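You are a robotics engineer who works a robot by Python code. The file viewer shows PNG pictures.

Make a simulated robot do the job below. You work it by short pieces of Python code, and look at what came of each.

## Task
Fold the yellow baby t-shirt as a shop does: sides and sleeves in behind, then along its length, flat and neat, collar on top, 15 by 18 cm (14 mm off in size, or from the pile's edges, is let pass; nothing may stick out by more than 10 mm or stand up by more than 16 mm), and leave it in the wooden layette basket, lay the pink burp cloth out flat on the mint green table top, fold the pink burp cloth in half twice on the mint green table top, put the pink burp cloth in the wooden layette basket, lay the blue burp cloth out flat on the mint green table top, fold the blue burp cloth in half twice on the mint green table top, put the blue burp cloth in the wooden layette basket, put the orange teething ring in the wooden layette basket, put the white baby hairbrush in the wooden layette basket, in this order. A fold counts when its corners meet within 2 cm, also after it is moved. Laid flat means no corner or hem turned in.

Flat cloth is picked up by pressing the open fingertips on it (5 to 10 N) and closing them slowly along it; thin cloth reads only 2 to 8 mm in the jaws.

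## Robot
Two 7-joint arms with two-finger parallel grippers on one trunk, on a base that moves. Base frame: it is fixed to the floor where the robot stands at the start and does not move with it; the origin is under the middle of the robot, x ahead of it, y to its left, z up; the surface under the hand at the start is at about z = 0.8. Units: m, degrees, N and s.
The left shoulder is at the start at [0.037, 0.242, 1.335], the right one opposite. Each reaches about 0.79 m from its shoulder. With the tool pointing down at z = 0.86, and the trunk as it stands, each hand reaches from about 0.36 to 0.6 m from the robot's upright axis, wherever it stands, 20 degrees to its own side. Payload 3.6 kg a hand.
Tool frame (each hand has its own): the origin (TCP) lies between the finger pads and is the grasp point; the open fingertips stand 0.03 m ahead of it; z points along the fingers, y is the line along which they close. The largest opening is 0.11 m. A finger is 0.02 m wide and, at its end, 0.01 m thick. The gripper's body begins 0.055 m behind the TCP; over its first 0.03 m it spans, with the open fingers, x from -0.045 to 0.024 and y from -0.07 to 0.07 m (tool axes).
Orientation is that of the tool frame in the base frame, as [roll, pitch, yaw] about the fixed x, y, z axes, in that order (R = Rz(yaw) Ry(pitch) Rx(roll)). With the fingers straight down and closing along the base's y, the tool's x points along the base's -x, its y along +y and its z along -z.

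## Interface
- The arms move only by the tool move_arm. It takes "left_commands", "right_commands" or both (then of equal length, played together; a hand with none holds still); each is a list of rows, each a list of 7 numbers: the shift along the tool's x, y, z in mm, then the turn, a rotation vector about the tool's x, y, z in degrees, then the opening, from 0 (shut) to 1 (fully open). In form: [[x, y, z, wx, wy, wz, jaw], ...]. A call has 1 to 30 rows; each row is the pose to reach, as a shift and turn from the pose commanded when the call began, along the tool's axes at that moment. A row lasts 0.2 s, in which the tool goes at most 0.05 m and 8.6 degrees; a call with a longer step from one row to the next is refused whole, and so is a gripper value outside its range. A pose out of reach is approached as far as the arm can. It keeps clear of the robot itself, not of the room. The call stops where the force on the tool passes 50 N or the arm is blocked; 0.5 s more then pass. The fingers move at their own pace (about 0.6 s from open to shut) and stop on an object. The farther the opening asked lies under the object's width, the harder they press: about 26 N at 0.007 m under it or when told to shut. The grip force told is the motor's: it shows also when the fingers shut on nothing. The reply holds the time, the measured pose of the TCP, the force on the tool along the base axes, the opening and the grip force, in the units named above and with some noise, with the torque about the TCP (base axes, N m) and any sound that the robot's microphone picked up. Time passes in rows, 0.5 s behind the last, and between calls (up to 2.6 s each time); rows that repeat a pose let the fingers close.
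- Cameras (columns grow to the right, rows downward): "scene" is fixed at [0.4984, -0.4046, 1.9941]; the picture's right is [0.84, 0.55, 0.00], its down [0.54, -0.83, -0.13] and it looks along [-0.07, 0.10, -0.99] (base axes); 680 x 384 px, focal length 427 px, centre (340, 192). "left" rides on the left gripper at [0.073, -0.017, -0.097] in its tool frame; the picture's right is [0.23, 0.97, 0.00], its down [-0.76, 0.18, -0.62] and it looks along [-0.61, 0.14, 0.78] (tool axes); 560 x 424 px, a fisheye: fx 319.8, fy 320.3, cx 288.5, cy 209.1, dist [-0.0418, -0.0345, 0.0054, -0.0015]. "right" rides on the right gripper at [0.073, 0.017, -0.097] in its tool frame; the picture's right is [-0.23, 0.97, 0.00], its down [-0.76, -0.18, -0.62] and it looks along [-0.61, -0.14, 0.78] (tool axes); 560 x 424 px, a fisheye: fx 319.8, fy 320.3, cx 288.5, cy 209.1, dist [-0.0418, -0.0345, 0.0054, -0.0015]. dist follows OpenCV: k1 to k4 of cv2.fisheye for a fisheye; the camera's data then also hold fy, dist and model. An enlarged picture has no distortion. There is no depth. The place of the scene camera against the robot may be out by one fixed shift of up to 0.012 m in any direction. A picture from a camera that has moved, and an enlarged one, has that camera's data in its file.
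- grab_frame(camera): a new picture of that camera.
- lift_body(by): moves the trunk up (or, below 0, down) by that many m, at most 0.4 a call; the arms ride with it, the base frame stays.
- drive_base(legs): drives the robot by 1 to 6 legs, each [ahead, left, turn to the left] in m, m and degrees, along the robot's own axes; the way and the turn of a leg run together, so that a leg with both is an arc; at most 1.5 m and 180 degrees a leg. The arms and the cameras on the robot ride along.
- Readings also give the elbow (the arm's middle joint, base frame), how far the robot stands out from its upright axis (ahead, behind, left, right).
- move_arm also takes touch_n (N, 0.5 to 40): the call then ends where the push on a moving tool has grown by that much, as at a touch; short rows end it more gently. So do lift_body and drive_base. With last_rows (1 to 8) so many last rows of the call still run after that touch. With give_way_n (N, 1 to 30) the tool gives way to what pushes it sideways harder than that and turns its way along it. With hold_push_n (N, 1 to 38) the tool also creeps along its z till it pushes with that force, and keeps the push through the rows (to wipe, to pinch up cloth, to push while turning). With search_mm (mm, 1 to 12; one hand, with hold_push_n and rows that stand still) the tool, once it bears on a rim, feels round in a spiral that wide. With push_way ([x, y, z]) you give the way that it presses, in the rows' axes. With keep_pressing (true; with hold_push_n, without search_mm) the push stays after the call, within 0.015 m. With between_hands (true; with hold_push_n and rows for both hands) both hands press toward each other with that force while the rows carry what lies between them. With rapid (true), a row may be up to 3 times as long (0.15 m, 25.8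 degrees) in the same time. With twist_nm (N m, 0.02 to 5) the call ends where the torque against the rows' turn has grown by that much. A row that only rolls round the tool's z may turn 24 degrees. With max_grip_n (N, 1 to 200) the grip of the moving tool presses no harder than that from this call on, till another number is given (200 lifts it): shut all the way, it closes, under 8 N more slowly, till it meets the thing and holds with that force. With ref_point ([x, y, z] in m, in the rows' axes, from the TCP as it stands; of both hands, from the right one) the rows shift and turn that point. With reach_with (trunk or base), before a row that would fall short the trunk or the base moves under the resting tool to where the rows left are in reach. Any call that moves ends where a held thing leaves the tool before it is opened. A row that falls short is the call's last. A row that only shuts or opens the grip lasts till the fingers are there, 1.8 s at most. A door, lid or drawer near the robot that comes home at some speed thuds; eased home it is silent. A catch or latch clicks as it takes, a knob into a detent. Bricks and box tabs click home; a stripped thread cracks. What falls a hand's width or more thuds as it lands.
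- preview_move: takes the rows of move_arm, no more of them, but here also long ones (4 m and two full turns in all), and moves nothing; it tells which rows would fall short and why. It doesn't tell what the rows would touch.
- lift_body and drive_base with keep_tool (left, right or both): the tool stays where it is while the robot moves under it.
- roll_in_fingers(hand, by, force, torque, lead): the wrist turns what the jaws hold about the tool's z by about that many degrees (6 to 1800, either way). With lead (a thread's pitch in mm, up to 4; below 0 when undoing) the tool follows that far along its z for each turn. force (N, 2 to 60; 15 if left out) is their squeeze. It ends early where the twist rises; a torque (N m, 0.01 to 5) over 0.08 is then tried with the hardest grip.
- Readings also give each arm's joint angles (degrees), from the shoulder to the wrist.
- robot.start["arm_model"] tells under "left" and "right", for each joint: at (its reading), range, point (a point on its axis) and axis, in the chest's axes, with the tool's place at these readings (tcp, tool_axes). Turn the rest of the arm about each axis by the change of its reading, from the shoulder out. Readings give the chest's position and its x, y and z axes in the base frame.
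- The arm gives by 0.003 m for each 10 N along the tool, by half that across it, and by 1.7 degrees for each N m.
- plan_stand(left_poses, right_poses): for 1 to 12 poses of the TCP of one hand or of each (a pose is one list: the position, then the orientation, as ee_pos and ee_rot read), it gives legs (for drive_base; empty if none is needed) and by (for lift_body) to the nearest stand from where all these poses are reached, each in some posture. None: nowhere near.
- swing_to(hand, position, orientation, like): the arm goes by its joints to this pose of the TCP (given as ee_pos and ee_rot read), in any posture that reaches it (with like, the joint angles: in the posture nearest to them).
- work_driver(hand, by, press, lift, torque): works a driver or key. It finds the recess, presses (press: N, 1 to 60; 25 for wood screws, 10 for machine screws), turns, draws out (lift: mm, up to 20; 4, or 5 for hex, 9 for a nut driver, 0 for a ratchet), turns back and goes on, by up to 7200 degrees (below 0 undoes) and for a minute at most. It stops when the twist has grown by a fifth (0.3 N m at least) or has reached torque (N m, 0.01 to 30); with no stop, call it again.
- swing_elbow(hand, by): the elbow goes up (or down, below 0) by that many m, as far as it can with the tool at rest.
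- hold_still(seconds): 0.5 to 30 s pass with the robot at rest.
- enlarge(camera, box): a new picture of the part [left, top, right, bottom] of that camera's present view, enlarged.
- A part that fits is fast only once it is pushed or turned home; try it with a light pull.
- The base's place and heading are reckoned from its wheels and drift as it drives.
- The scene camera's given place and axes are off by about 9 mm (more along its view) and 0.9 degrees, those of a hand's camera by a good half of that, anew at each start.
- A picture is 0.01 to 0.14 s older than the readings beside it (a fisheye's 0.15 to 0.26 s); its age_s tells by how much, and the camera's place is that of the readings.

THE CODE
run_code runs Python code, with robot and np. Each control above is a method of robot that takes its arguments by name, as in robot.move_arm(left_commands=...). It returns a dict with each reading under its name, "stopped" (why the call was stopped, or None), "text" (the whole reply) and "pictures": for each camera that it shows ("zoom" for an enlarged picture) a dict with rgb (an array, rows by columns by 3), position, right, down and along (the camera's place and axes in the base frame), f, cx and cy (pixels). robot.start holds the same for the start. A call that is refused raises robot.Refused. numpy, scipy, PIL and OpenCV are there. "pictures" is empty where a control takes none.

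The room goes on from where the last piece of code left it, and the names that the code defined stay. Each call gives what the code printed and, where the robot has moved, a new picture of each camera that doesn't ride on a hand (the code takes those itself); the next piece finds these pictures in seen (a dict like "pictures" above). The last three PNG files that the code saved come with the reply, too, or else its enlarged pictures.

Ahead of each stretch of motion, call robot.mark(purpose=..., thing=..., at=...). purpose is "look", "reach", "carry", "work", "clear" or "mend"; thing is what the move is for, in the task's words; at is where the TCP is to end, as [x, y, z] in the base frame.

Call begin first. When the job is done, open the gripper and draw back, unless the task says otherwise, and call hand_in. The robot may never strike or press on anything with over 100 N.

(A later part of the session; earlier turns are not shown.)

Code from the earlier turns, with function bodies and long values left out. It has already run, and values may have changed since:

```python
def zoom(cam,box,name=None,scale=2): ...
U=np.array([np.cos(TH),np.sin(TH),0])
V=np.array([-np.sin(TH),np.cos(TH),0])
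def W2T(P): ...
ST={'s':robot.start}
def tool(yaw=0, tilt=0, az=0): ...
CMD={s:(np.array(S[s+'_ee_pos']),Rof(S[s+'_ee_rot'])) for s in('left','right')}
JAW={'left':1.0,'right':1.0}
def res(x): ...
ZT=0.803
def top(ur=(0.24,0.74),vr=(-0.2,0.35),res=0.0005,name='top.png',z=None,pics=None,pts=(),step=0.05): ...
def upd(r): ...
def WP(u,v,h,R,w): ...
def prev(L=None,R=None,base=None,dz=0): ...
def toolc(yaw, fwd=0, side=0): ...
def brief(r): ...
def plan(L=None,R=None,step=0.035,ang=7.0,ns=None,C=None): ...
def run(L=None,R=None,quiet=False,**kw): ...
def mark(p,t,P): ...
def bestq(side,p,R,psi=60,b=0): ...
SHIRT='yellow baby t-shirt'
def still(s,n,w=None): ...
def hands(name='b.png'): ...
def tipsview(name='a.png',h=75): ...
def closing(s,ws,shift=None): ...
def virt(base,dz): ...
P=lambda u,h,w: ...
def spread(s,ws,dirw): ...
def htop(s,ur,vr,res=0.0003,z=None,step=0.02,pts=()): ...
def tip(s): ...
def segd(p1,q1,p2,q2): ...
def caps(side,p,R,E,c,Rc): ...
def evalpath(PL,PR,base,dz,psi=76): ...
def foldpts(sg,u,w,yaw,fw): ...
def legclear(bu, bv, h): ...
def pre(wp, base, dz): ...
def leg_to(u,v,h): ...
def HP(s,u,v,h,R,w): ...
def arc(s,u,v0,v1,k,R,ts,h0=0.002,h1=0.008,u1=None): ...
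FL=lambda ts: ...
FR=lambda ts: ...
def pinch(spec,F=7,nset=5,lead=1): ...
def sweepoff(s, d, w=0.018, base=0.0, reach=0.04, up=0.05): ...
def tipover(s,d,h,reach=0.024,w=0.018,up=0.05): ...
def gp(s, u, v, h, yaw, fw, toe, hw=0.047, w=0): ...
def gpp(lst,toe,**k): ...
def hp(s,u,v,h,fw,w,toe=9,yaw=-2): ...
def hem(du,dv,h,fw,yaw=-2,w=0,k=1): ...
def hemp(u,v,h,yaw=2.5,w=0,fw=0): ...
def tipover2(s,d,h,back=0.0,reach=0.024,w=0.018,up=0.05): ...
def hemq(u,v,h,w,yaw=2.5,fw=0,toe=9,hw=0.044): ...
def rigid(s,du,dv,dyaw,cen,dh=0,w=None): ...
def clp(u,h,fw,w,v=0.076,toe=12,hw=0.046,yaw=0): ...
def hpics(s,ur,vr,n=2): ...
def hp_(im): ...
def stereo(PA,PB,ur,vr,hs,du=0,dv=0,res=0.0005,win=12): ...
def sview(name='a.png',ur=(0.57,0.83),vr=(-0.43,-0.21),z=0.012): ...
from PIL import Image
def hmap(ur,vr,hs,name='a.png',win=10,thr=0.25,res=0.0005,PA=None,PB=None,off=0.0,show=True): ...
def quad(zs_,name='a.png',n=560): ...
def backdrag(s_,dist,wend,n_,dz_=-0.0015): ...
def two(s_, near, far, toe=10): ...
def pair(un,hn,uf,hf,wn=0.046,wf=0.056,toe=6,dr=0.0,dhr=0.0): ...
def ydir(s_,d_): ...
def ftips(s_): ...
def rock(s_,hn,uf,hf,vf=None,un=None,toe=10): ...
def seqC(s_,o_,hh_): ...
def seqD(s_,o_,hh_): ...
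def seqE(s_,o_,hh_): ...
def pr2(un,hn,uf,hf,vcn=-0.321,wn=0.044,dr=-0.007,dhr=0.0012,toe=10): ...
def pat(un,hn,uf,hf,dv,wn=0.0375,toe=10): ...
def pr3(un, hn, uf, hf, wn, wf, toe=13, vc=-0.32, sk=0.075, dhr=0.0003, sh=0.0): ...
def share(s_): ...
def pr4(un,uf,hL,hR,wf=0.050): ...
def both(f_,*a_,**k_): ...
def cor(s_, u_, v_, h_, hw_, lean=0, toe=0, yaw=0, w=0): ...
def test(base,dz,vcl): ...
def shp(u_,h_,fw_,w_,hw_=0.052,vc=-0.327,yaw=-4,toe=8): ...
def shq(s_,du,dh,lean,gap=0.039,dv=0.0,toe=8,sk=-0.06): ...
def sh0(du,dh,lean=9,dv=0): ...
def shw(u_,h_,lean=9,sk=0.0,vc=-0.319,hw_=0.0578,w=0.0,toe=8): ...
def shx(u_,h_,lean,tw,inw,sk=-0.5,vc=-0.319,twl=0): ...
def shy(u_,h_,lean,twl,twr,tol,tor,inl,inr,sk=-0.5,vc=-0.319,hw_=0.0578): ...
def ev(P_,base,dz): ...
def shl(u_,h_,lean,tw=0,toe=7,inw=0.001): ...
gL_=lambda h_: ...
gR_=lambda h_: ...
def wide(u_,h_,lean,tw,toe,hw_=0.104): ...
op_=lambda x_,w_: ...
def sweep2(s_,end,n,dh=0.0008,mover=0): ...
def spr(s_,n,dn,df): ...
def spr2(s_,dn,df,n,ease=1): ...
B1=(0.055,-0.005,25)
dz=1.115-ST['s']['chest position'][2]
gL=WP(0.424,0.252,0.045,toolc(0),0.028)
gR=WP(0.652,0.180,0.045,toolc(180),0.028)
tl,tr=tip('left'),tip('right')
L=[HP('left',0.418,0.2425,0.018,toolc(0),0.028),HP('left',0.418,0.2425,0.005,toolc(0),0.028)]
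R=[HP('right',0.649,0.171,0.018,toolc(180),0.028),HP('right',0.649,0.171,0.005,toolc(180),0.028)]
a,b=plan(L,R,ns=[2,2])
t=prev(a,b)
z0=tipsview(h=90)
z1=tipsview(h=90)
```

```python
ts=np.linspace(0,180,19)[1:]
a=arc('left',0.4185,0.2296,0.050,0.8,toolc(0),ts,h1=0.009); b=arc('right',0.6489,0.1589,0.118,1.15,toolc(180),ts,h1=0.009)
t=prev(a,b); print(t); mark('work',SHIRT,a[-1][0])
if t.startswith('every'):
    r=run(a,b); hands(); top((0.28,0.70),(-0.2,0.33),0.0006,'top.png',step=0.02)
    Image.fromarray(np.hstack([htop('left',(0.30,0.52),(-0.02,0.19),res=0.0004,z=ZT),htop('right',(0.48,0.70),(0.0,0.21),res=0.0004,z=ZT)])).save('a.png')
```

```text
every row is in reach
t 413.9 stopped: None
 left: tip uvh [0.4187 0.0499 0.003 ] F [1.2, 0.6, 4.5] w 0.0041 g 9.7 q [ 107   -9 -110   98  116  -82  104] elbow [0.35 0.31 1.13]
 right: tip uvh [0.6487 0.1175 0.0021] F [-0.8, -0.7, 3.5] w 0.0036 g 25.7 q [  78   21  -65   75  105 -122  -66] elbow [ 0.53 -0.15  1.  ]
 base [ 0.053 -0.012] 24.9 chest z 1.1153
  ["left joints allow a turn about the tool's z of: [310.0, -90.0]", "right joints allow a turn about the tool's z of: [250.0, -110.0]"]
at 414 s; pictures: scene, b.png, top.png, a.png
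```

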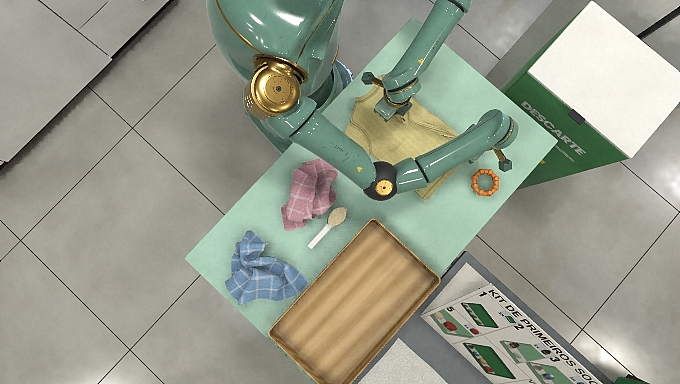

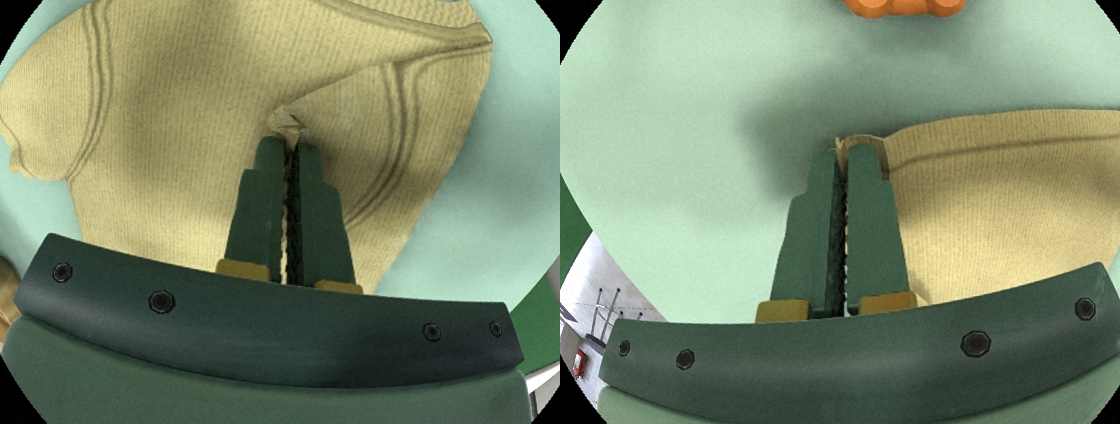

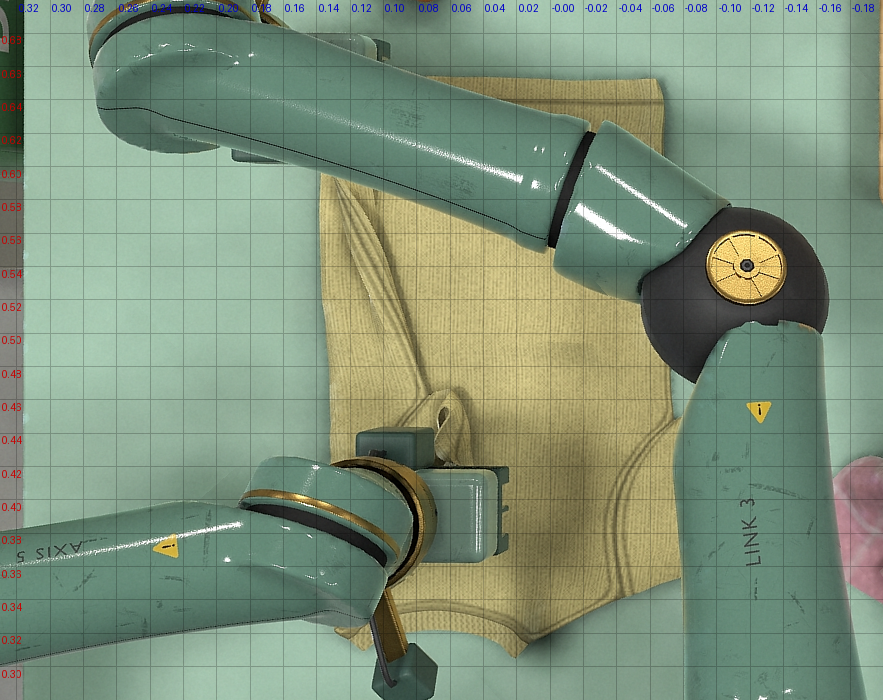

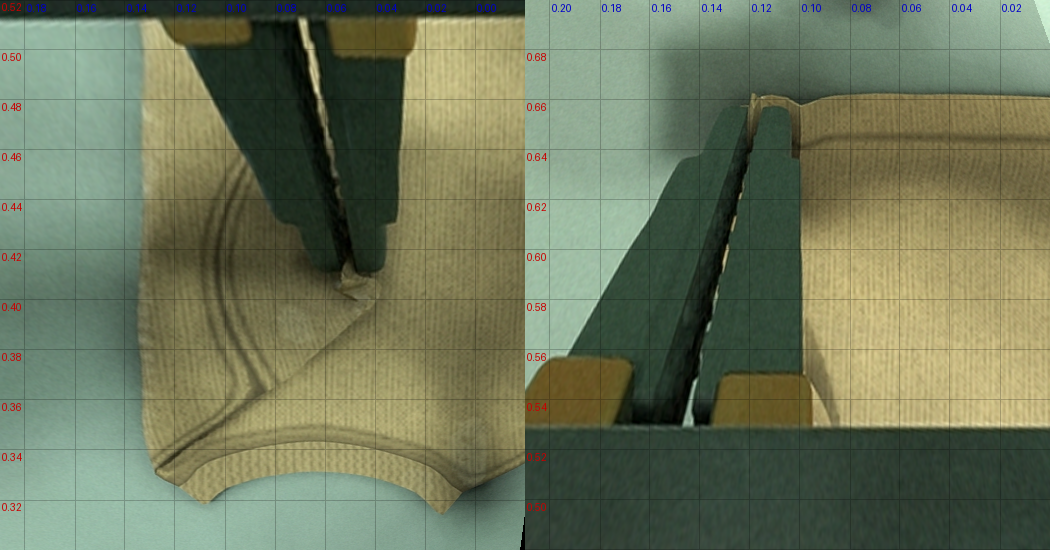

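```python
zs=[zoom('right',[220,90,400,310]),zoom('left',[230,150,450,320])]; quad(zs,'a.png',560)
zoom('scene',[420,100,490,170],'b.png');
```

```text
at 414 s; pictures: a.png, b.png
```

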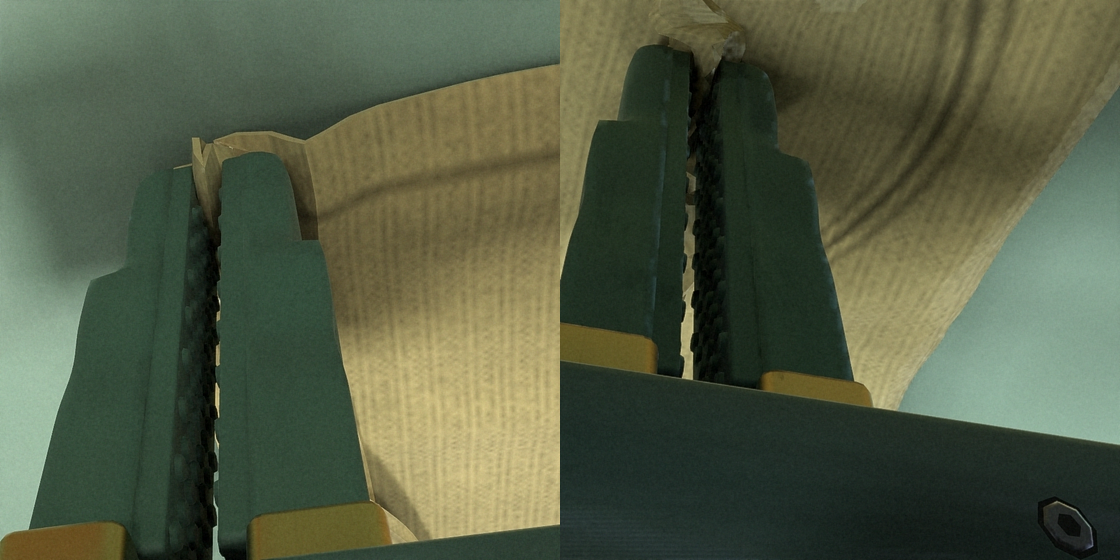

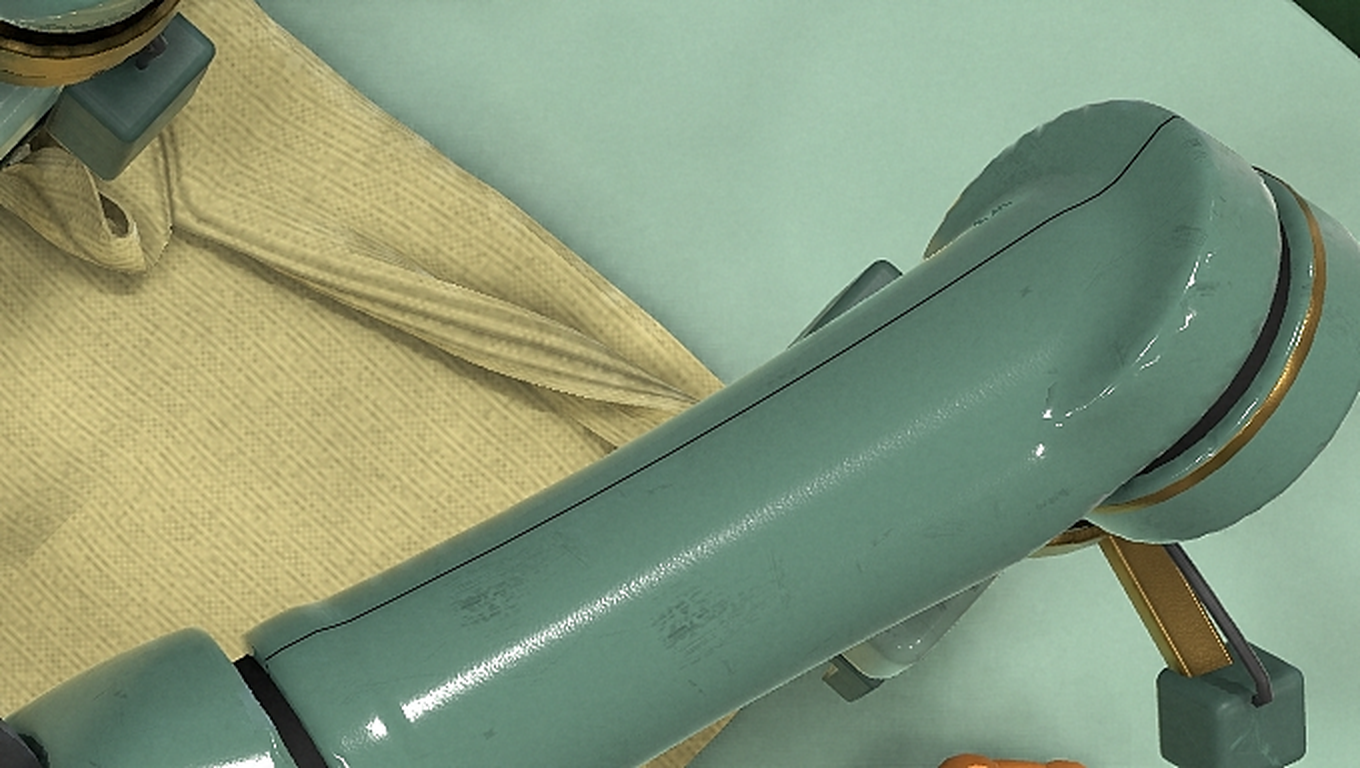

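```python
pts=[(0.128,0.026,0),(0.150,0.017,0),(0.140,0.031,8),(0.126,0.036,16),(0.113,0.031,24),(0.106,0.022,30),(0.104,0.012,32)]
R_=[HP('right',0.6487,v_,h_,toolc(180,0,s_),0) for v_,h_,s_ in pts]
_,b=plan(None,R_,ns=[2,2,2,2,2,2,2]); t=prev(None,b); print(t,evalpath(still('left',len(b)),b,None,0))
if t.startswith('every'):
    mark('mend',SHIRT,b[-1][0]); r=run(None,b); zs=[zoom('right',[170,60,430,310]),zoom('scene',[420,100,490,170])]; quad(zs,'a.png',560)
    top((0.28,0.70),(-0.2,0.33),0.0006,'top.png',step=0.02)
    Image.fromarray(htop('right',(0.54,0.70),(0.03,0.19),res=0.0003,z=ZT,step=0.01)).save('b.png')
```

```text
every row is in reach (18, np.float64(0.066), 68, np.float64(0.08))
t 417.2 stopped: None
 left: tip uvh [0.419  0.05   0.0032] F [0.8, 0.3, 3.7] w 0.0041 g 9.7 q [ 108   -9 -109   98  115  -82  105] elbow [0.35 0.31 1.13]
 right: tip uvh [0.6496 0.1037 0.0075] F [-1.4, -0.6, 2.7] w 0.0035 g 26.0 q [ 58  36 -43  93  97 -91 -91] elbow [ 0.5  -0.25  0.94]
 base [ 0.053 -0.012] 24.9 chest z 1.1148
  ["right joints allow a turn about the tool's z of: [260.0, -80.0]"]
at 417 s; pictures: scene, a.png, top.png, b.png
```

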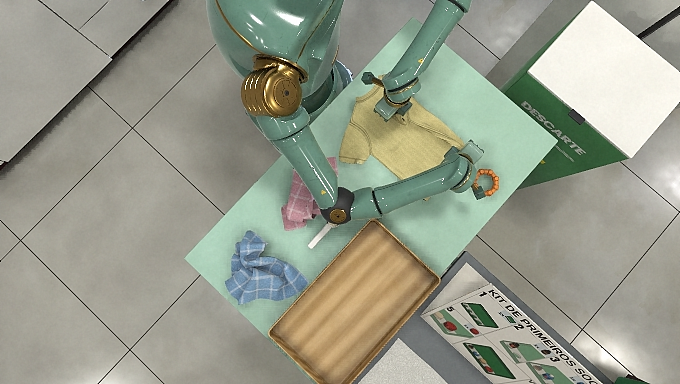

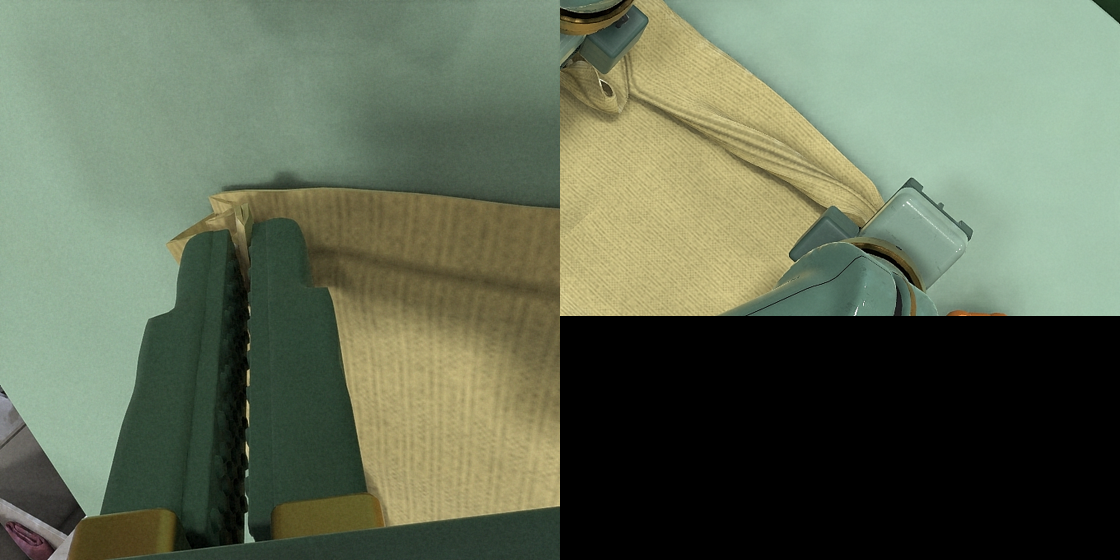

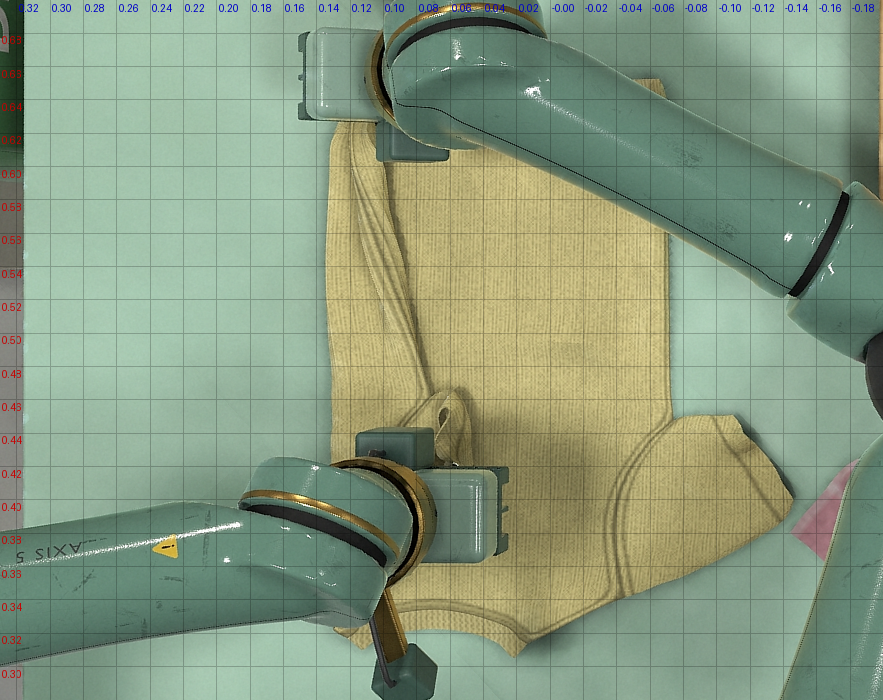

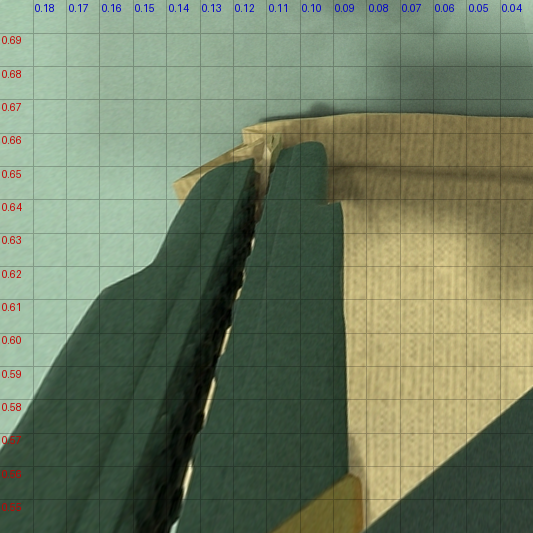

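```python
tl,tr=tip('left'),tip('right'); u_=0.6487
R_=[HP('right',u_,0.110,0.0125,toolc(180,0,8),0.0),HP('right',u_,0.108,0.0115,toolc(180),0.020),HP('right',u_,0.070,0.0105,toolc(180),0.020),HP('right',u_,0.062,0.05,toolc(180),0.020)]
L_=[HP('left',tl[0],tl[1],0.010,toolc(0),0.0),HP('left',tl[0],tl[1]-0.006,0.0115,toolc(0),0.018),HP('left',tl[0]-0.004,tl[1]-0.046,0.0105,toolc(0),0.018),HP('left',tl[0]-0.004,tl[1]-0.052,0.05,toolc(0),0.018)]
a,b=plan(L_,R_,ns=[3,2,6,2]); t=prev(a,b); print(t)
if t.startswith('every'):
    mark('clear',SHIRT,a[-1][0]); r=run(a,b); hands(); top((0.28,0.70),(-0.2,0.33),0.0006,'top.png',step=0.02)
    zs=[zoom('left',[280,20,520,260]),zoom('right',[80,20,320,260])]; quad(zs,'a.png',560)
```

```text
every row is in reach
t 420.3 stopped: None
 left: tip uvh [ 0.415  -0.0022  0.0436] F [0.3, -0.3, -0.5] w 0.0181 g 0.0 q [ 112  -17 -105   93  124  -86  108] elbow [0.35 0.27 1.15]
 right: tip uvh [0.6489 0.0623 0.0466] F [-0.5, -0.2, 0.3] w 0.0198 g 0.0 q [  82   32  -65   87  116 -127  -61] elbow [ 0.54 -0.2   1.02]
 base [ 0.053 -0.012] 24.9 chest z 1.1147
  ["left joints allow a turn about the tool's z of: [310.0, -80.0]", "right joints allow a turn about the tool's z of: [270.0, -130.0]"]
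at 420 s; pictures: scene, b.png, top.png, a.png
```

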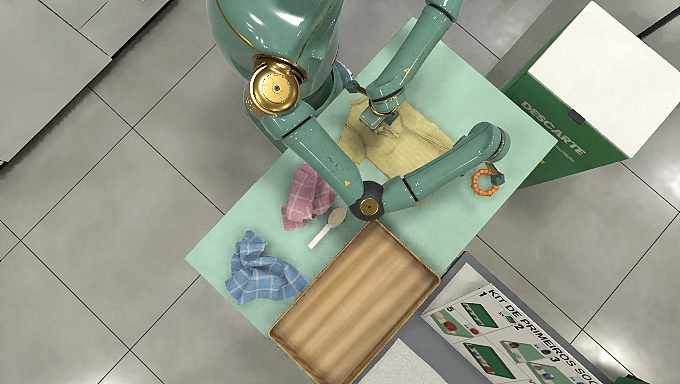

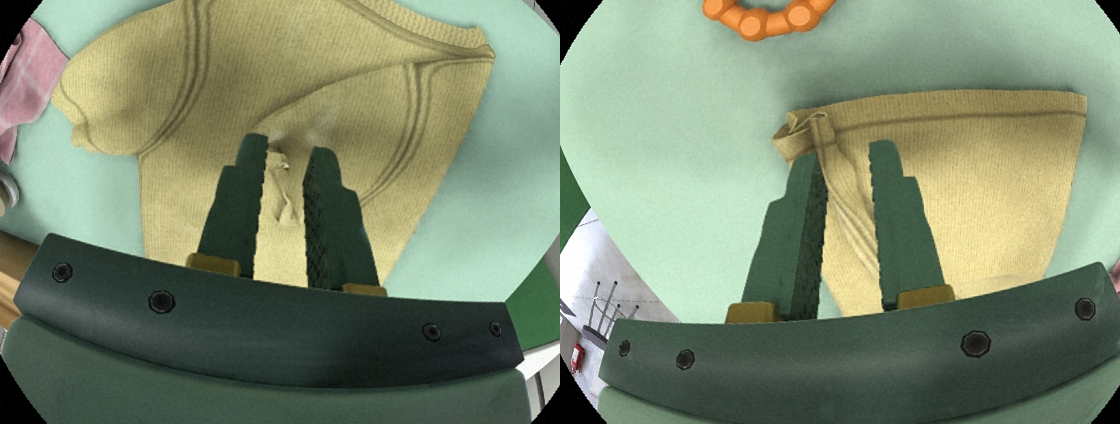

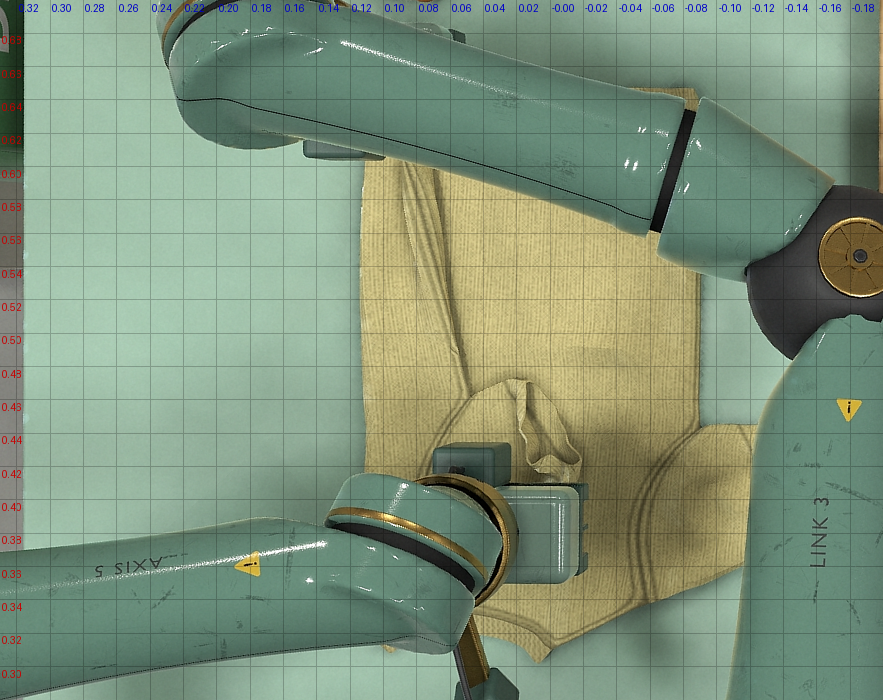

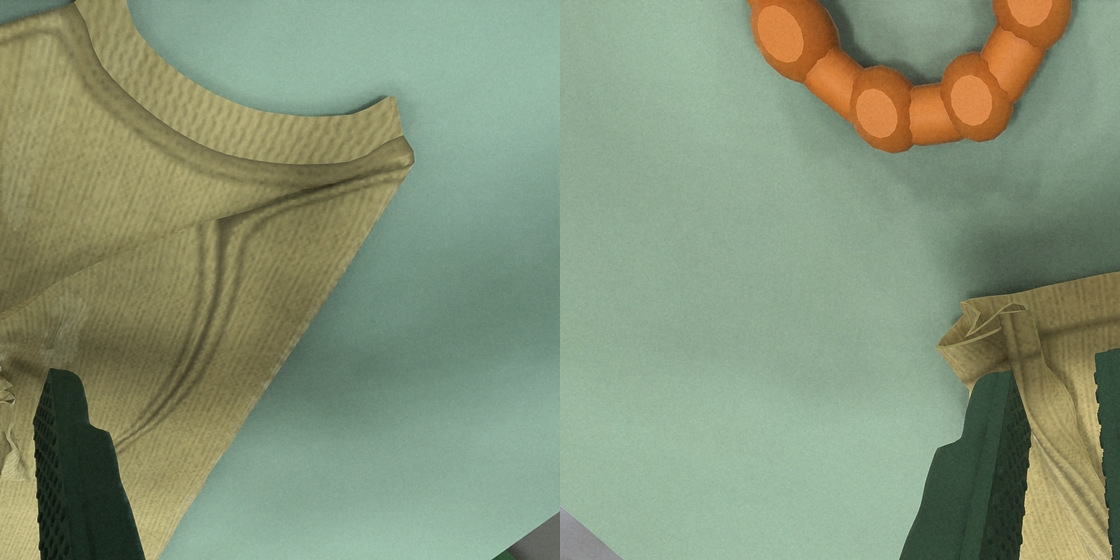

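```python
zoom('right',[195,85,315,205],'a.png')
Image.fromarray(htop('right',(0.56,0.69),(0.02,0.15),res=0.00015,z=ZT+0.003,step=0.01)).save('b.png')
Image.fromarray(htop('left',(0.29,0.52),(-0.10,0.14),res=0.0003,z=ZT,step=0.02)).save('c.png')
```

```text
at 420 s; pictures: a.png, b.png, c.png
```

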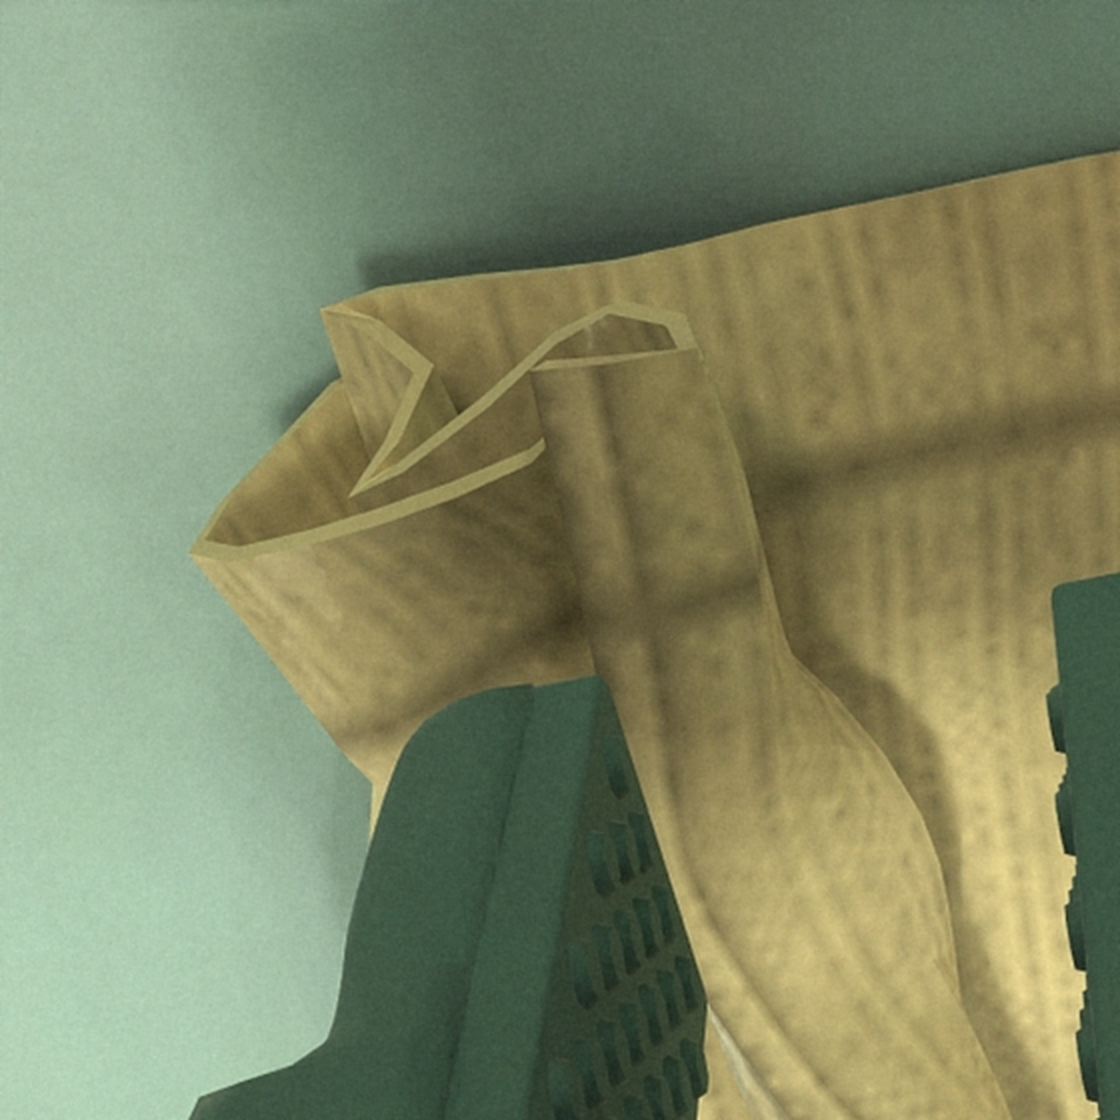

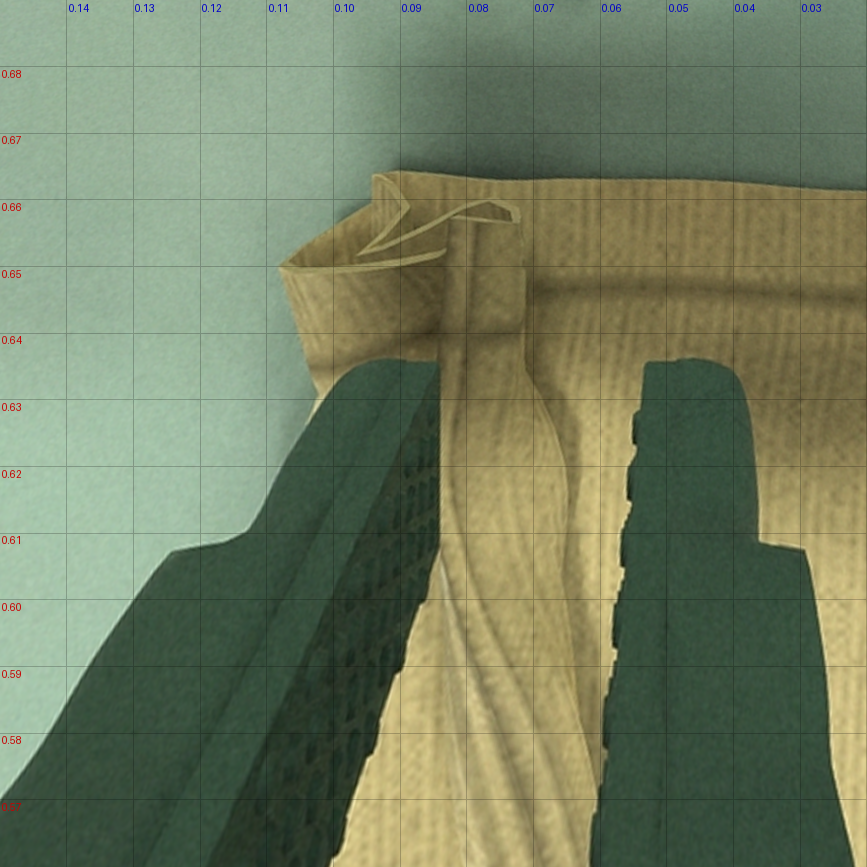

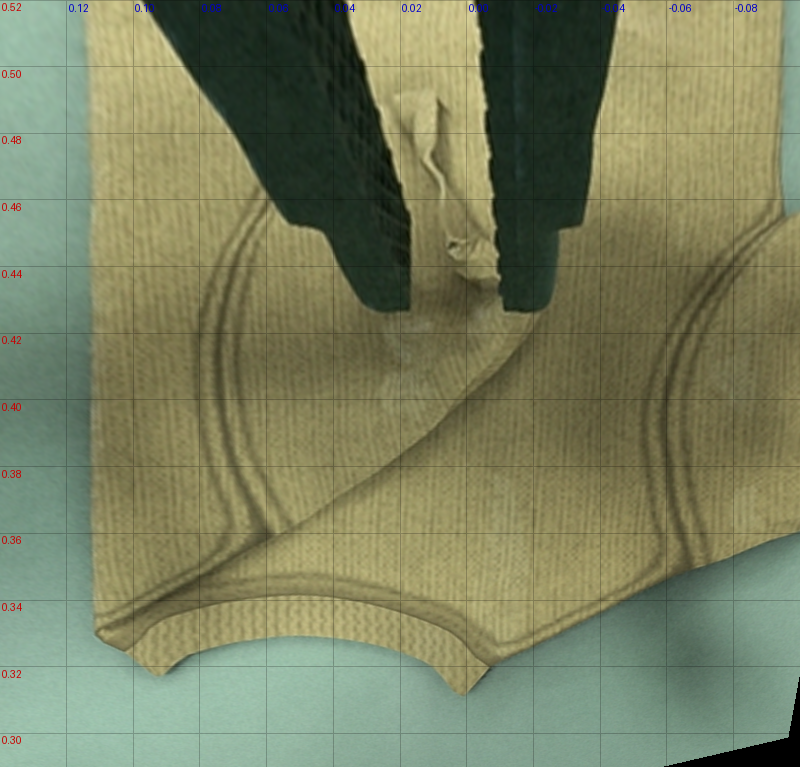

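```python
dS=np.array([0.45,-0.89]); azS=np.degrees(np.arctan2(dS[1],dS[0]))
RS=tool(27,0.8,azS); RH=tool(180,0.0,-90)
L=[HP('left',0.434,0.040,0.035,RS,0.004),HP('left',0.434,0.040,0.009,RS,0.004)]
R=[HP('right',0.646,0.089,0.035,RH,0.005),HP('right',0.646,0.089,0.009,RH,0.005)]
a,b=plan(L,R,ns=[4,3]); t=prev(a,b); print(t)
if t.startswith('every'):
    mark('mend',SHIRT,a[-1][0]); r=run(a,b,quiet=True)
    r=run(still('left',5),still('right',5),hold_push_n=4.5); z0=tipsview(h=100)
```

```text
every row is in reach
t 423.4 stopped: None
 left: tip uvh [ 0.4342  0.0399 -0.0006] F [0.3, 0.7, 4.3] w 0.0043 g 0.1 q [ 110  -12 -112   94  117  -76  127] elbow [0.35 0.3  1.14]
 right: tip uvh [0.6453 0.0891 0.0023] F [-0.9, -0.5, 2.4] w 0.0049 g 0.1 q [  76   26  -64   81  107 -123  -65] elbow [ 0.53 -0.18  0.99]
 base [ 0.053 -0.012] 24.9 chest z 1.1151
  ["left joints allow a turn about the tool's z of: [320.0, -60.0]", "right joints allow a turn about the tool's z of: [250.0, -110.0]"]
at 423 s; pictures: scene, a.png
```

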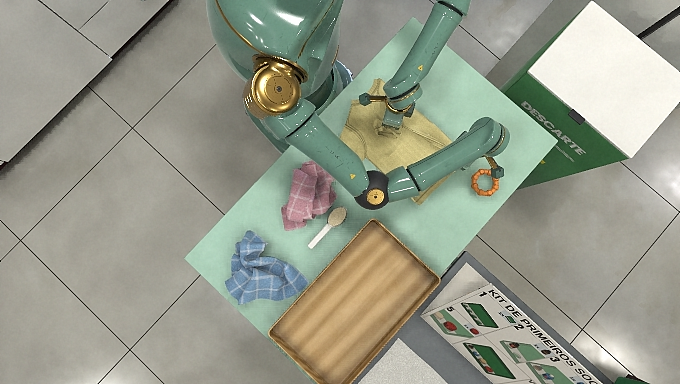

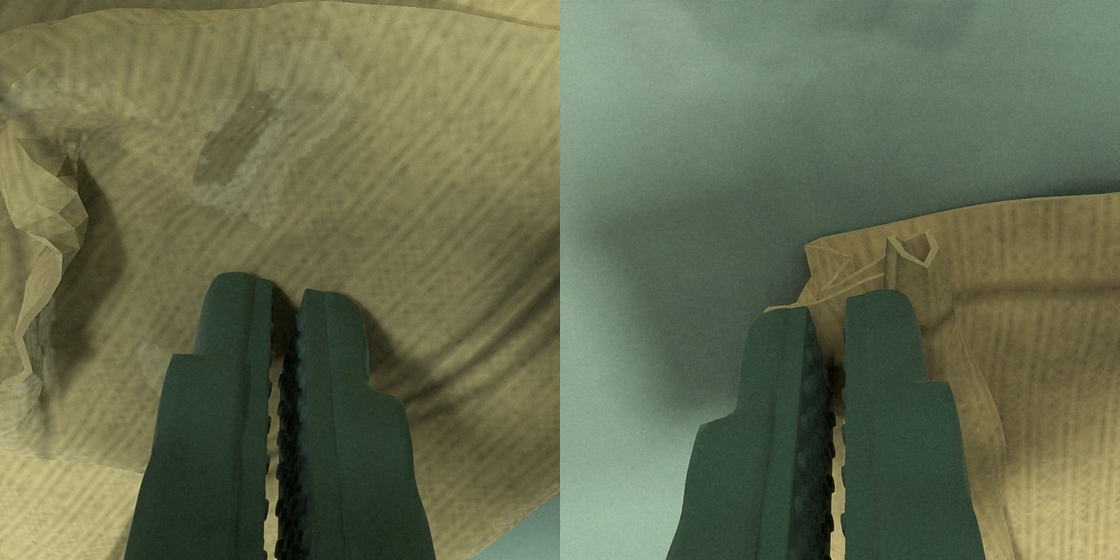

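```python
r=run(still('left',2),still('right',2),hold_push_n=5.5,quiet=True)
a=spread('left',list(np.linspace(0.012,0.066,9)),dS[0]*U+dS[1]*V); b=spread('right',list(np.linspace(0.010,0.042,9)),-V)
r=run(a,b,hold_push_n=5.5); z1=tipsview(h=120); top((0.28,0.70),(-0.2,0.33),0.0006,'top.png',step=0.02);
```

```text
t 426.2 stopped: None
 left: tip uvh [ 0.4473  0.0134 -0.0004] F [-0.1, 1.3, 6.1] w 0.0665 g 0.7 q [ 109  -17 -112   86  120  -78  125] elbow [0.35 0.27 1.13]
 right: tip uvh [0.6456 0.0711 0.0011] F [-0.7, 1.3, 5.9] w 0.0416 g 0.0 q [  75   29  -63   84  108 -123  -65] elbow [ 0.53 -0.19  0.99]
 base [ 0.053 -0.012] 24.9 chest z 1.1153
  ["left joints allow a turn about the tool's z of: [320.0, -50.0]", "right joints allow a turn about the tool's z of: [250.0, -110.0]"]
at 426 s; pictures: scene, a.png, top.png
```

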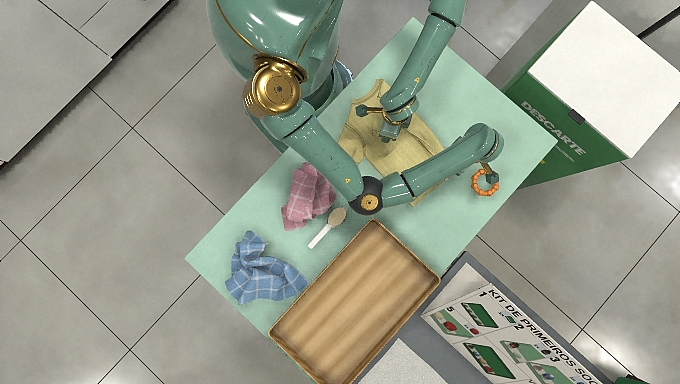

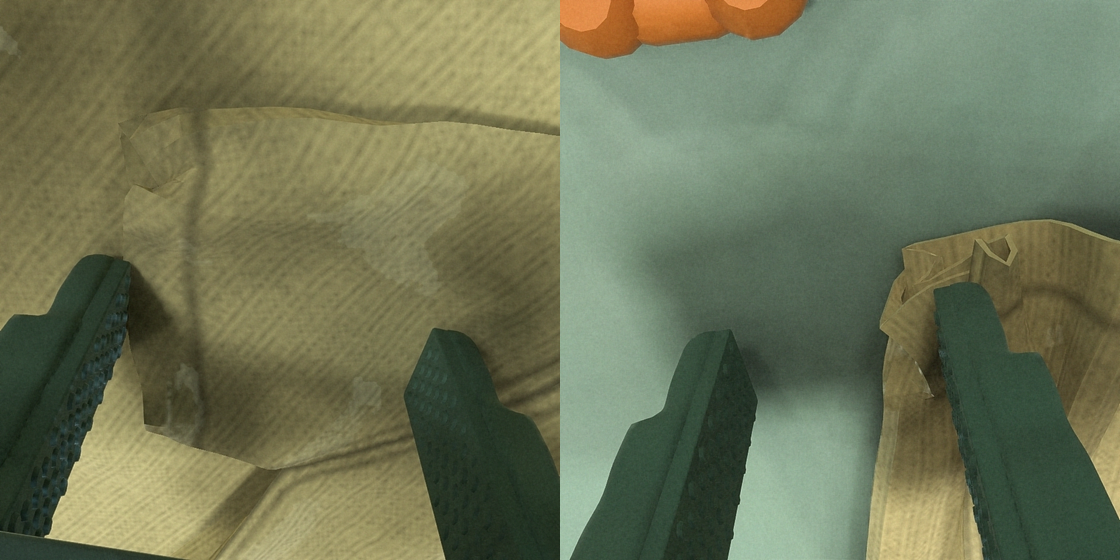

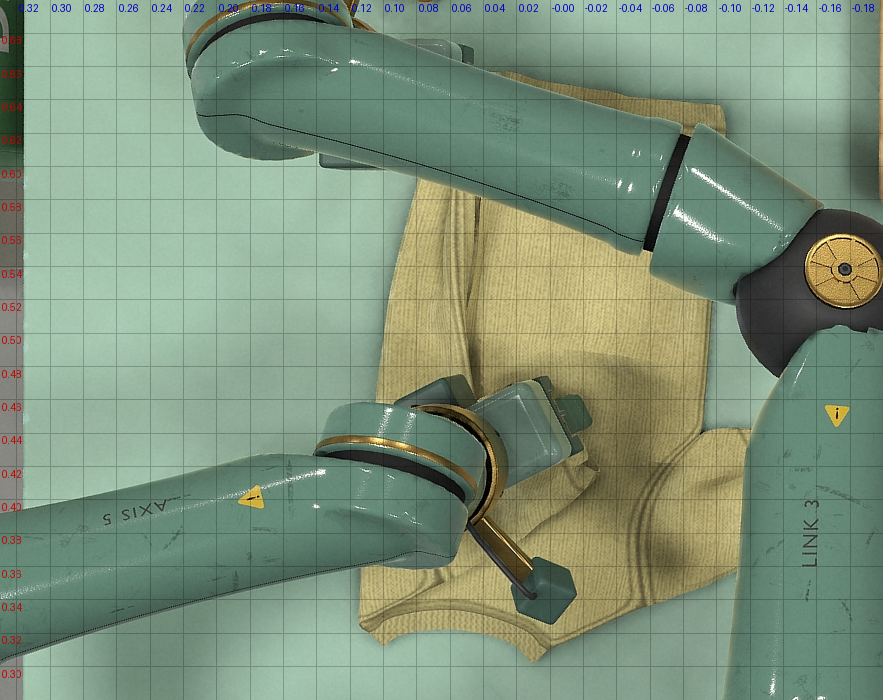

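```python
p_,R0_=CMD['right']; b=[(p_+V*0.040*k/7,R0_,JAW['right']) for k in range(1,8)]
mark('mend',SHIRT,b[-1][0]); r=run(None,b,hold_push_n=4,quiet=True); z0=zoom('right',[168,30,408,270])
tr=tip('right'); _,b=plan(None,[HP('right',tr[0],tr[1],0.03,toolc(180),0.04),HP('right',0.640,0.085,0.04,toolc(180),0.05)],ns=[2,2]); run(None,b)
z1=zoom('right',[198,50,398,250]); quad([z0,z1],'a.png',560)
Image.fromarray(htop('right',(0.56,0.69),(-0.11,0.15),res=0.00025,z=ZT+0.001,step=0.01)).save('b.png'); top((0.28,0.70),(-0.2,0.33),0.0006,'top.png',step=0.02);
```

```text
t 429.4 stopped: None
 left: tip uvh [ 0.4473  0.0133 -0.0005] F [-0.5, 0.6, 6.2] w 0.0664 g 0.4 q [ 109  -18 -112   86  120  -78  126] elbow [0.35 0.27 1.13]
 right: tip uvh [0.64   0.0857 0.0355] F [-0.9, -0.3, 0.8] w 0.0502 g 0.0 q [  80   28  -65   85  113 -126  -60] elbow [ 0.54 -0.18  1.01]
 base [ 0.053 -0.012] 24.9 chest z 1.1152
  ["right joints allow a turn about the tool's z of: [270.0, -130.0]"]
at 429 s; pictures: scene, a.png, b.png, top.png
```

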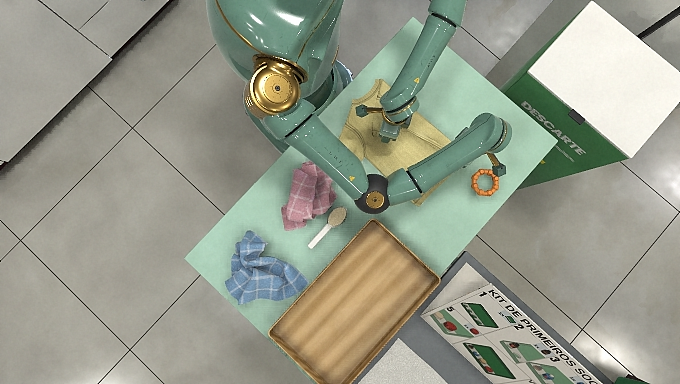

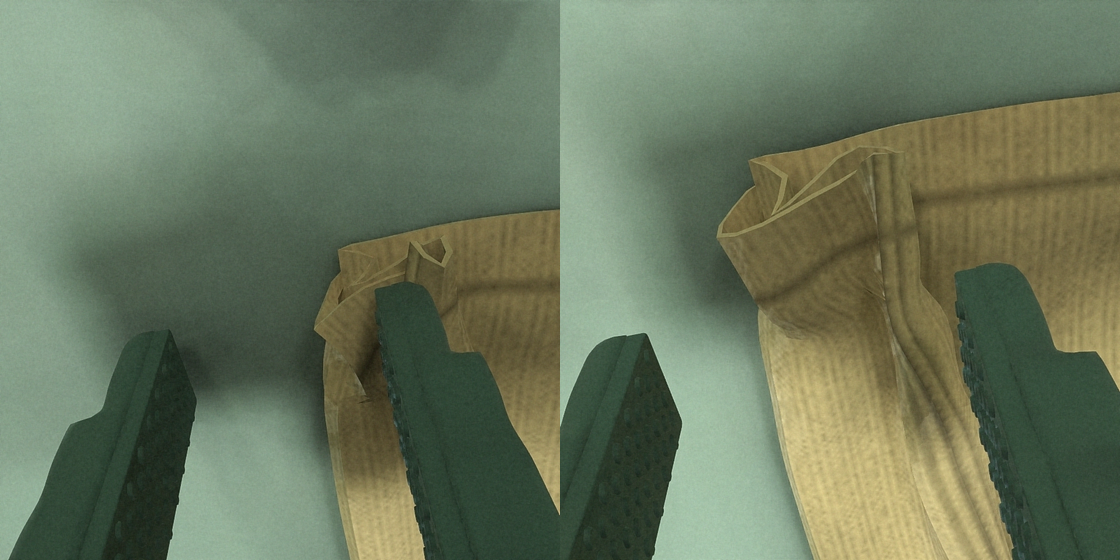

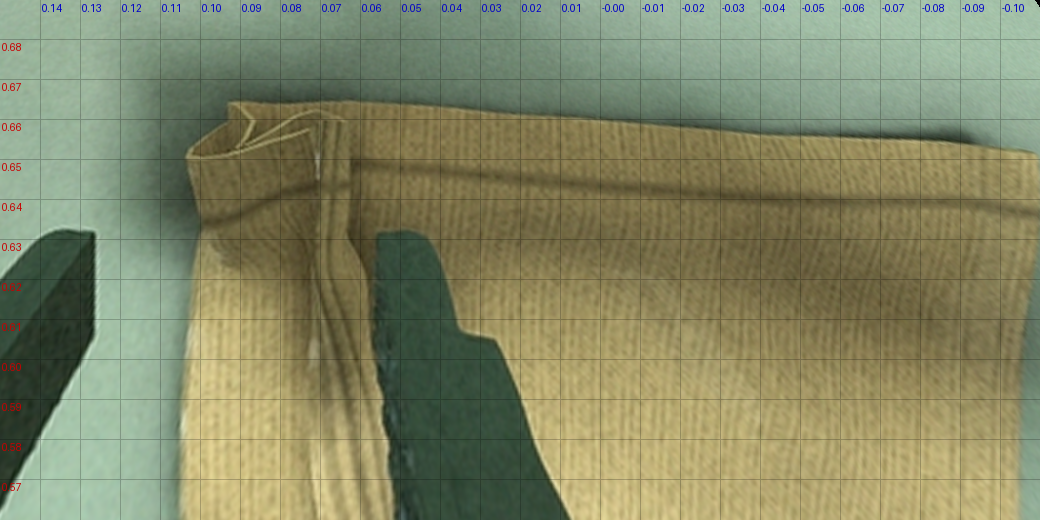

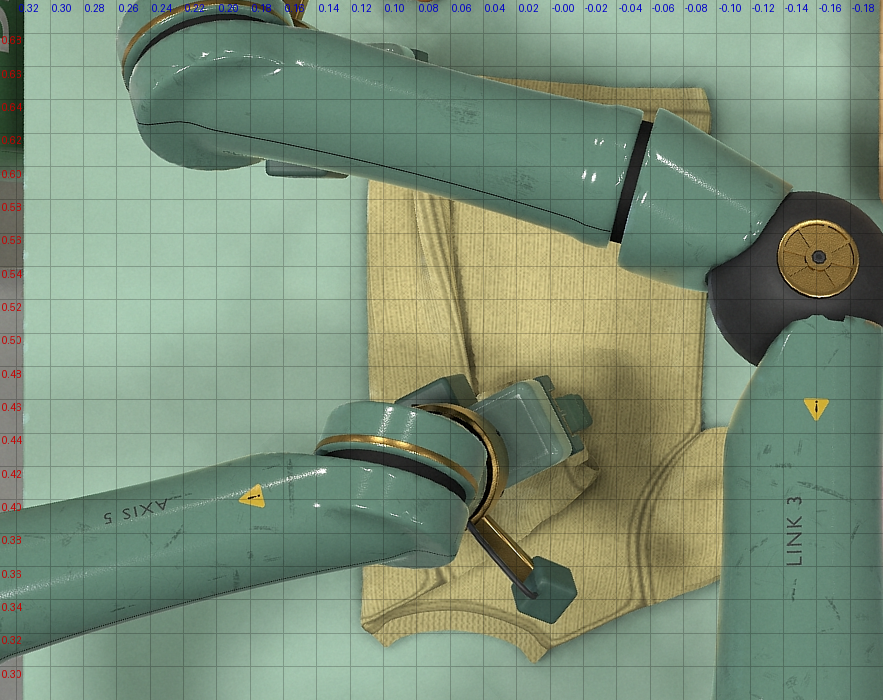

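```python
R_=[HP('right',0.648,0.0685,0.025,toolc(180),0.018),HP('right',0.648,0.0685,0.0068,toolc(180),0.018)]
_,b=plan(None,R_,ns=[2,3]); mark('mend',SHIRT,b[-1][0]); run(None,b); z0=zoom('right',[218,80,358,220])
run(None,closing('right',[0.012,0,0],-V*0.6)); z1=zoom('right',[218,80,358,220]); quad([z0,z1],'a.png',560)
```

```text
t 430.9 stopped: None
 left: tip uvh [ 0.4473  0.0132 -0.0005] F [-0.5, 0.7, 6.2] w 0.0664 g 0.8 q [ 109  -18 -112   86  120  -78  126] elbow [0.35 0.27 1.13]
 right: tip uvh [0.6482 0.0683 0.0031] F [-0.7, 0.1, 1.0] w 0.0181 g 0.0 q [  76   30  -64   84  108 -123  -66] elbow [ 0.53 -0.2   0.99]
 base [ 0.053 -0.012] 24.9 chest z 1.1152
  ["right joints allow a turn about the tool's z of: [250.0, -110.0]"]
t 431.7 stopped: None
 left: tip uvh [ 0.4474  0.0132 -0.0005] F [-0.5, 0.9, 6.3] w 0.0664 g 0.4 q [ 109  -18 -112   86  120  -78  126] elbow [0.35 0.27 1.13]
 right: tip uvh [0.6482 0.0628 0.003 ] F [-0.9, 0.0, 1.4] w 0.0029 g 6.3 q [  76   31  -64   85  109 -123  -66] elbow [ 0.53 -0.2   0.99]
 base [ 0.053 -0.012] 24.9 chest z 1.1152
  ["right joints allow a turn about the tool's z of: [250.0, -110.0]"]
at 432 s; pictures: scene, a.png
```

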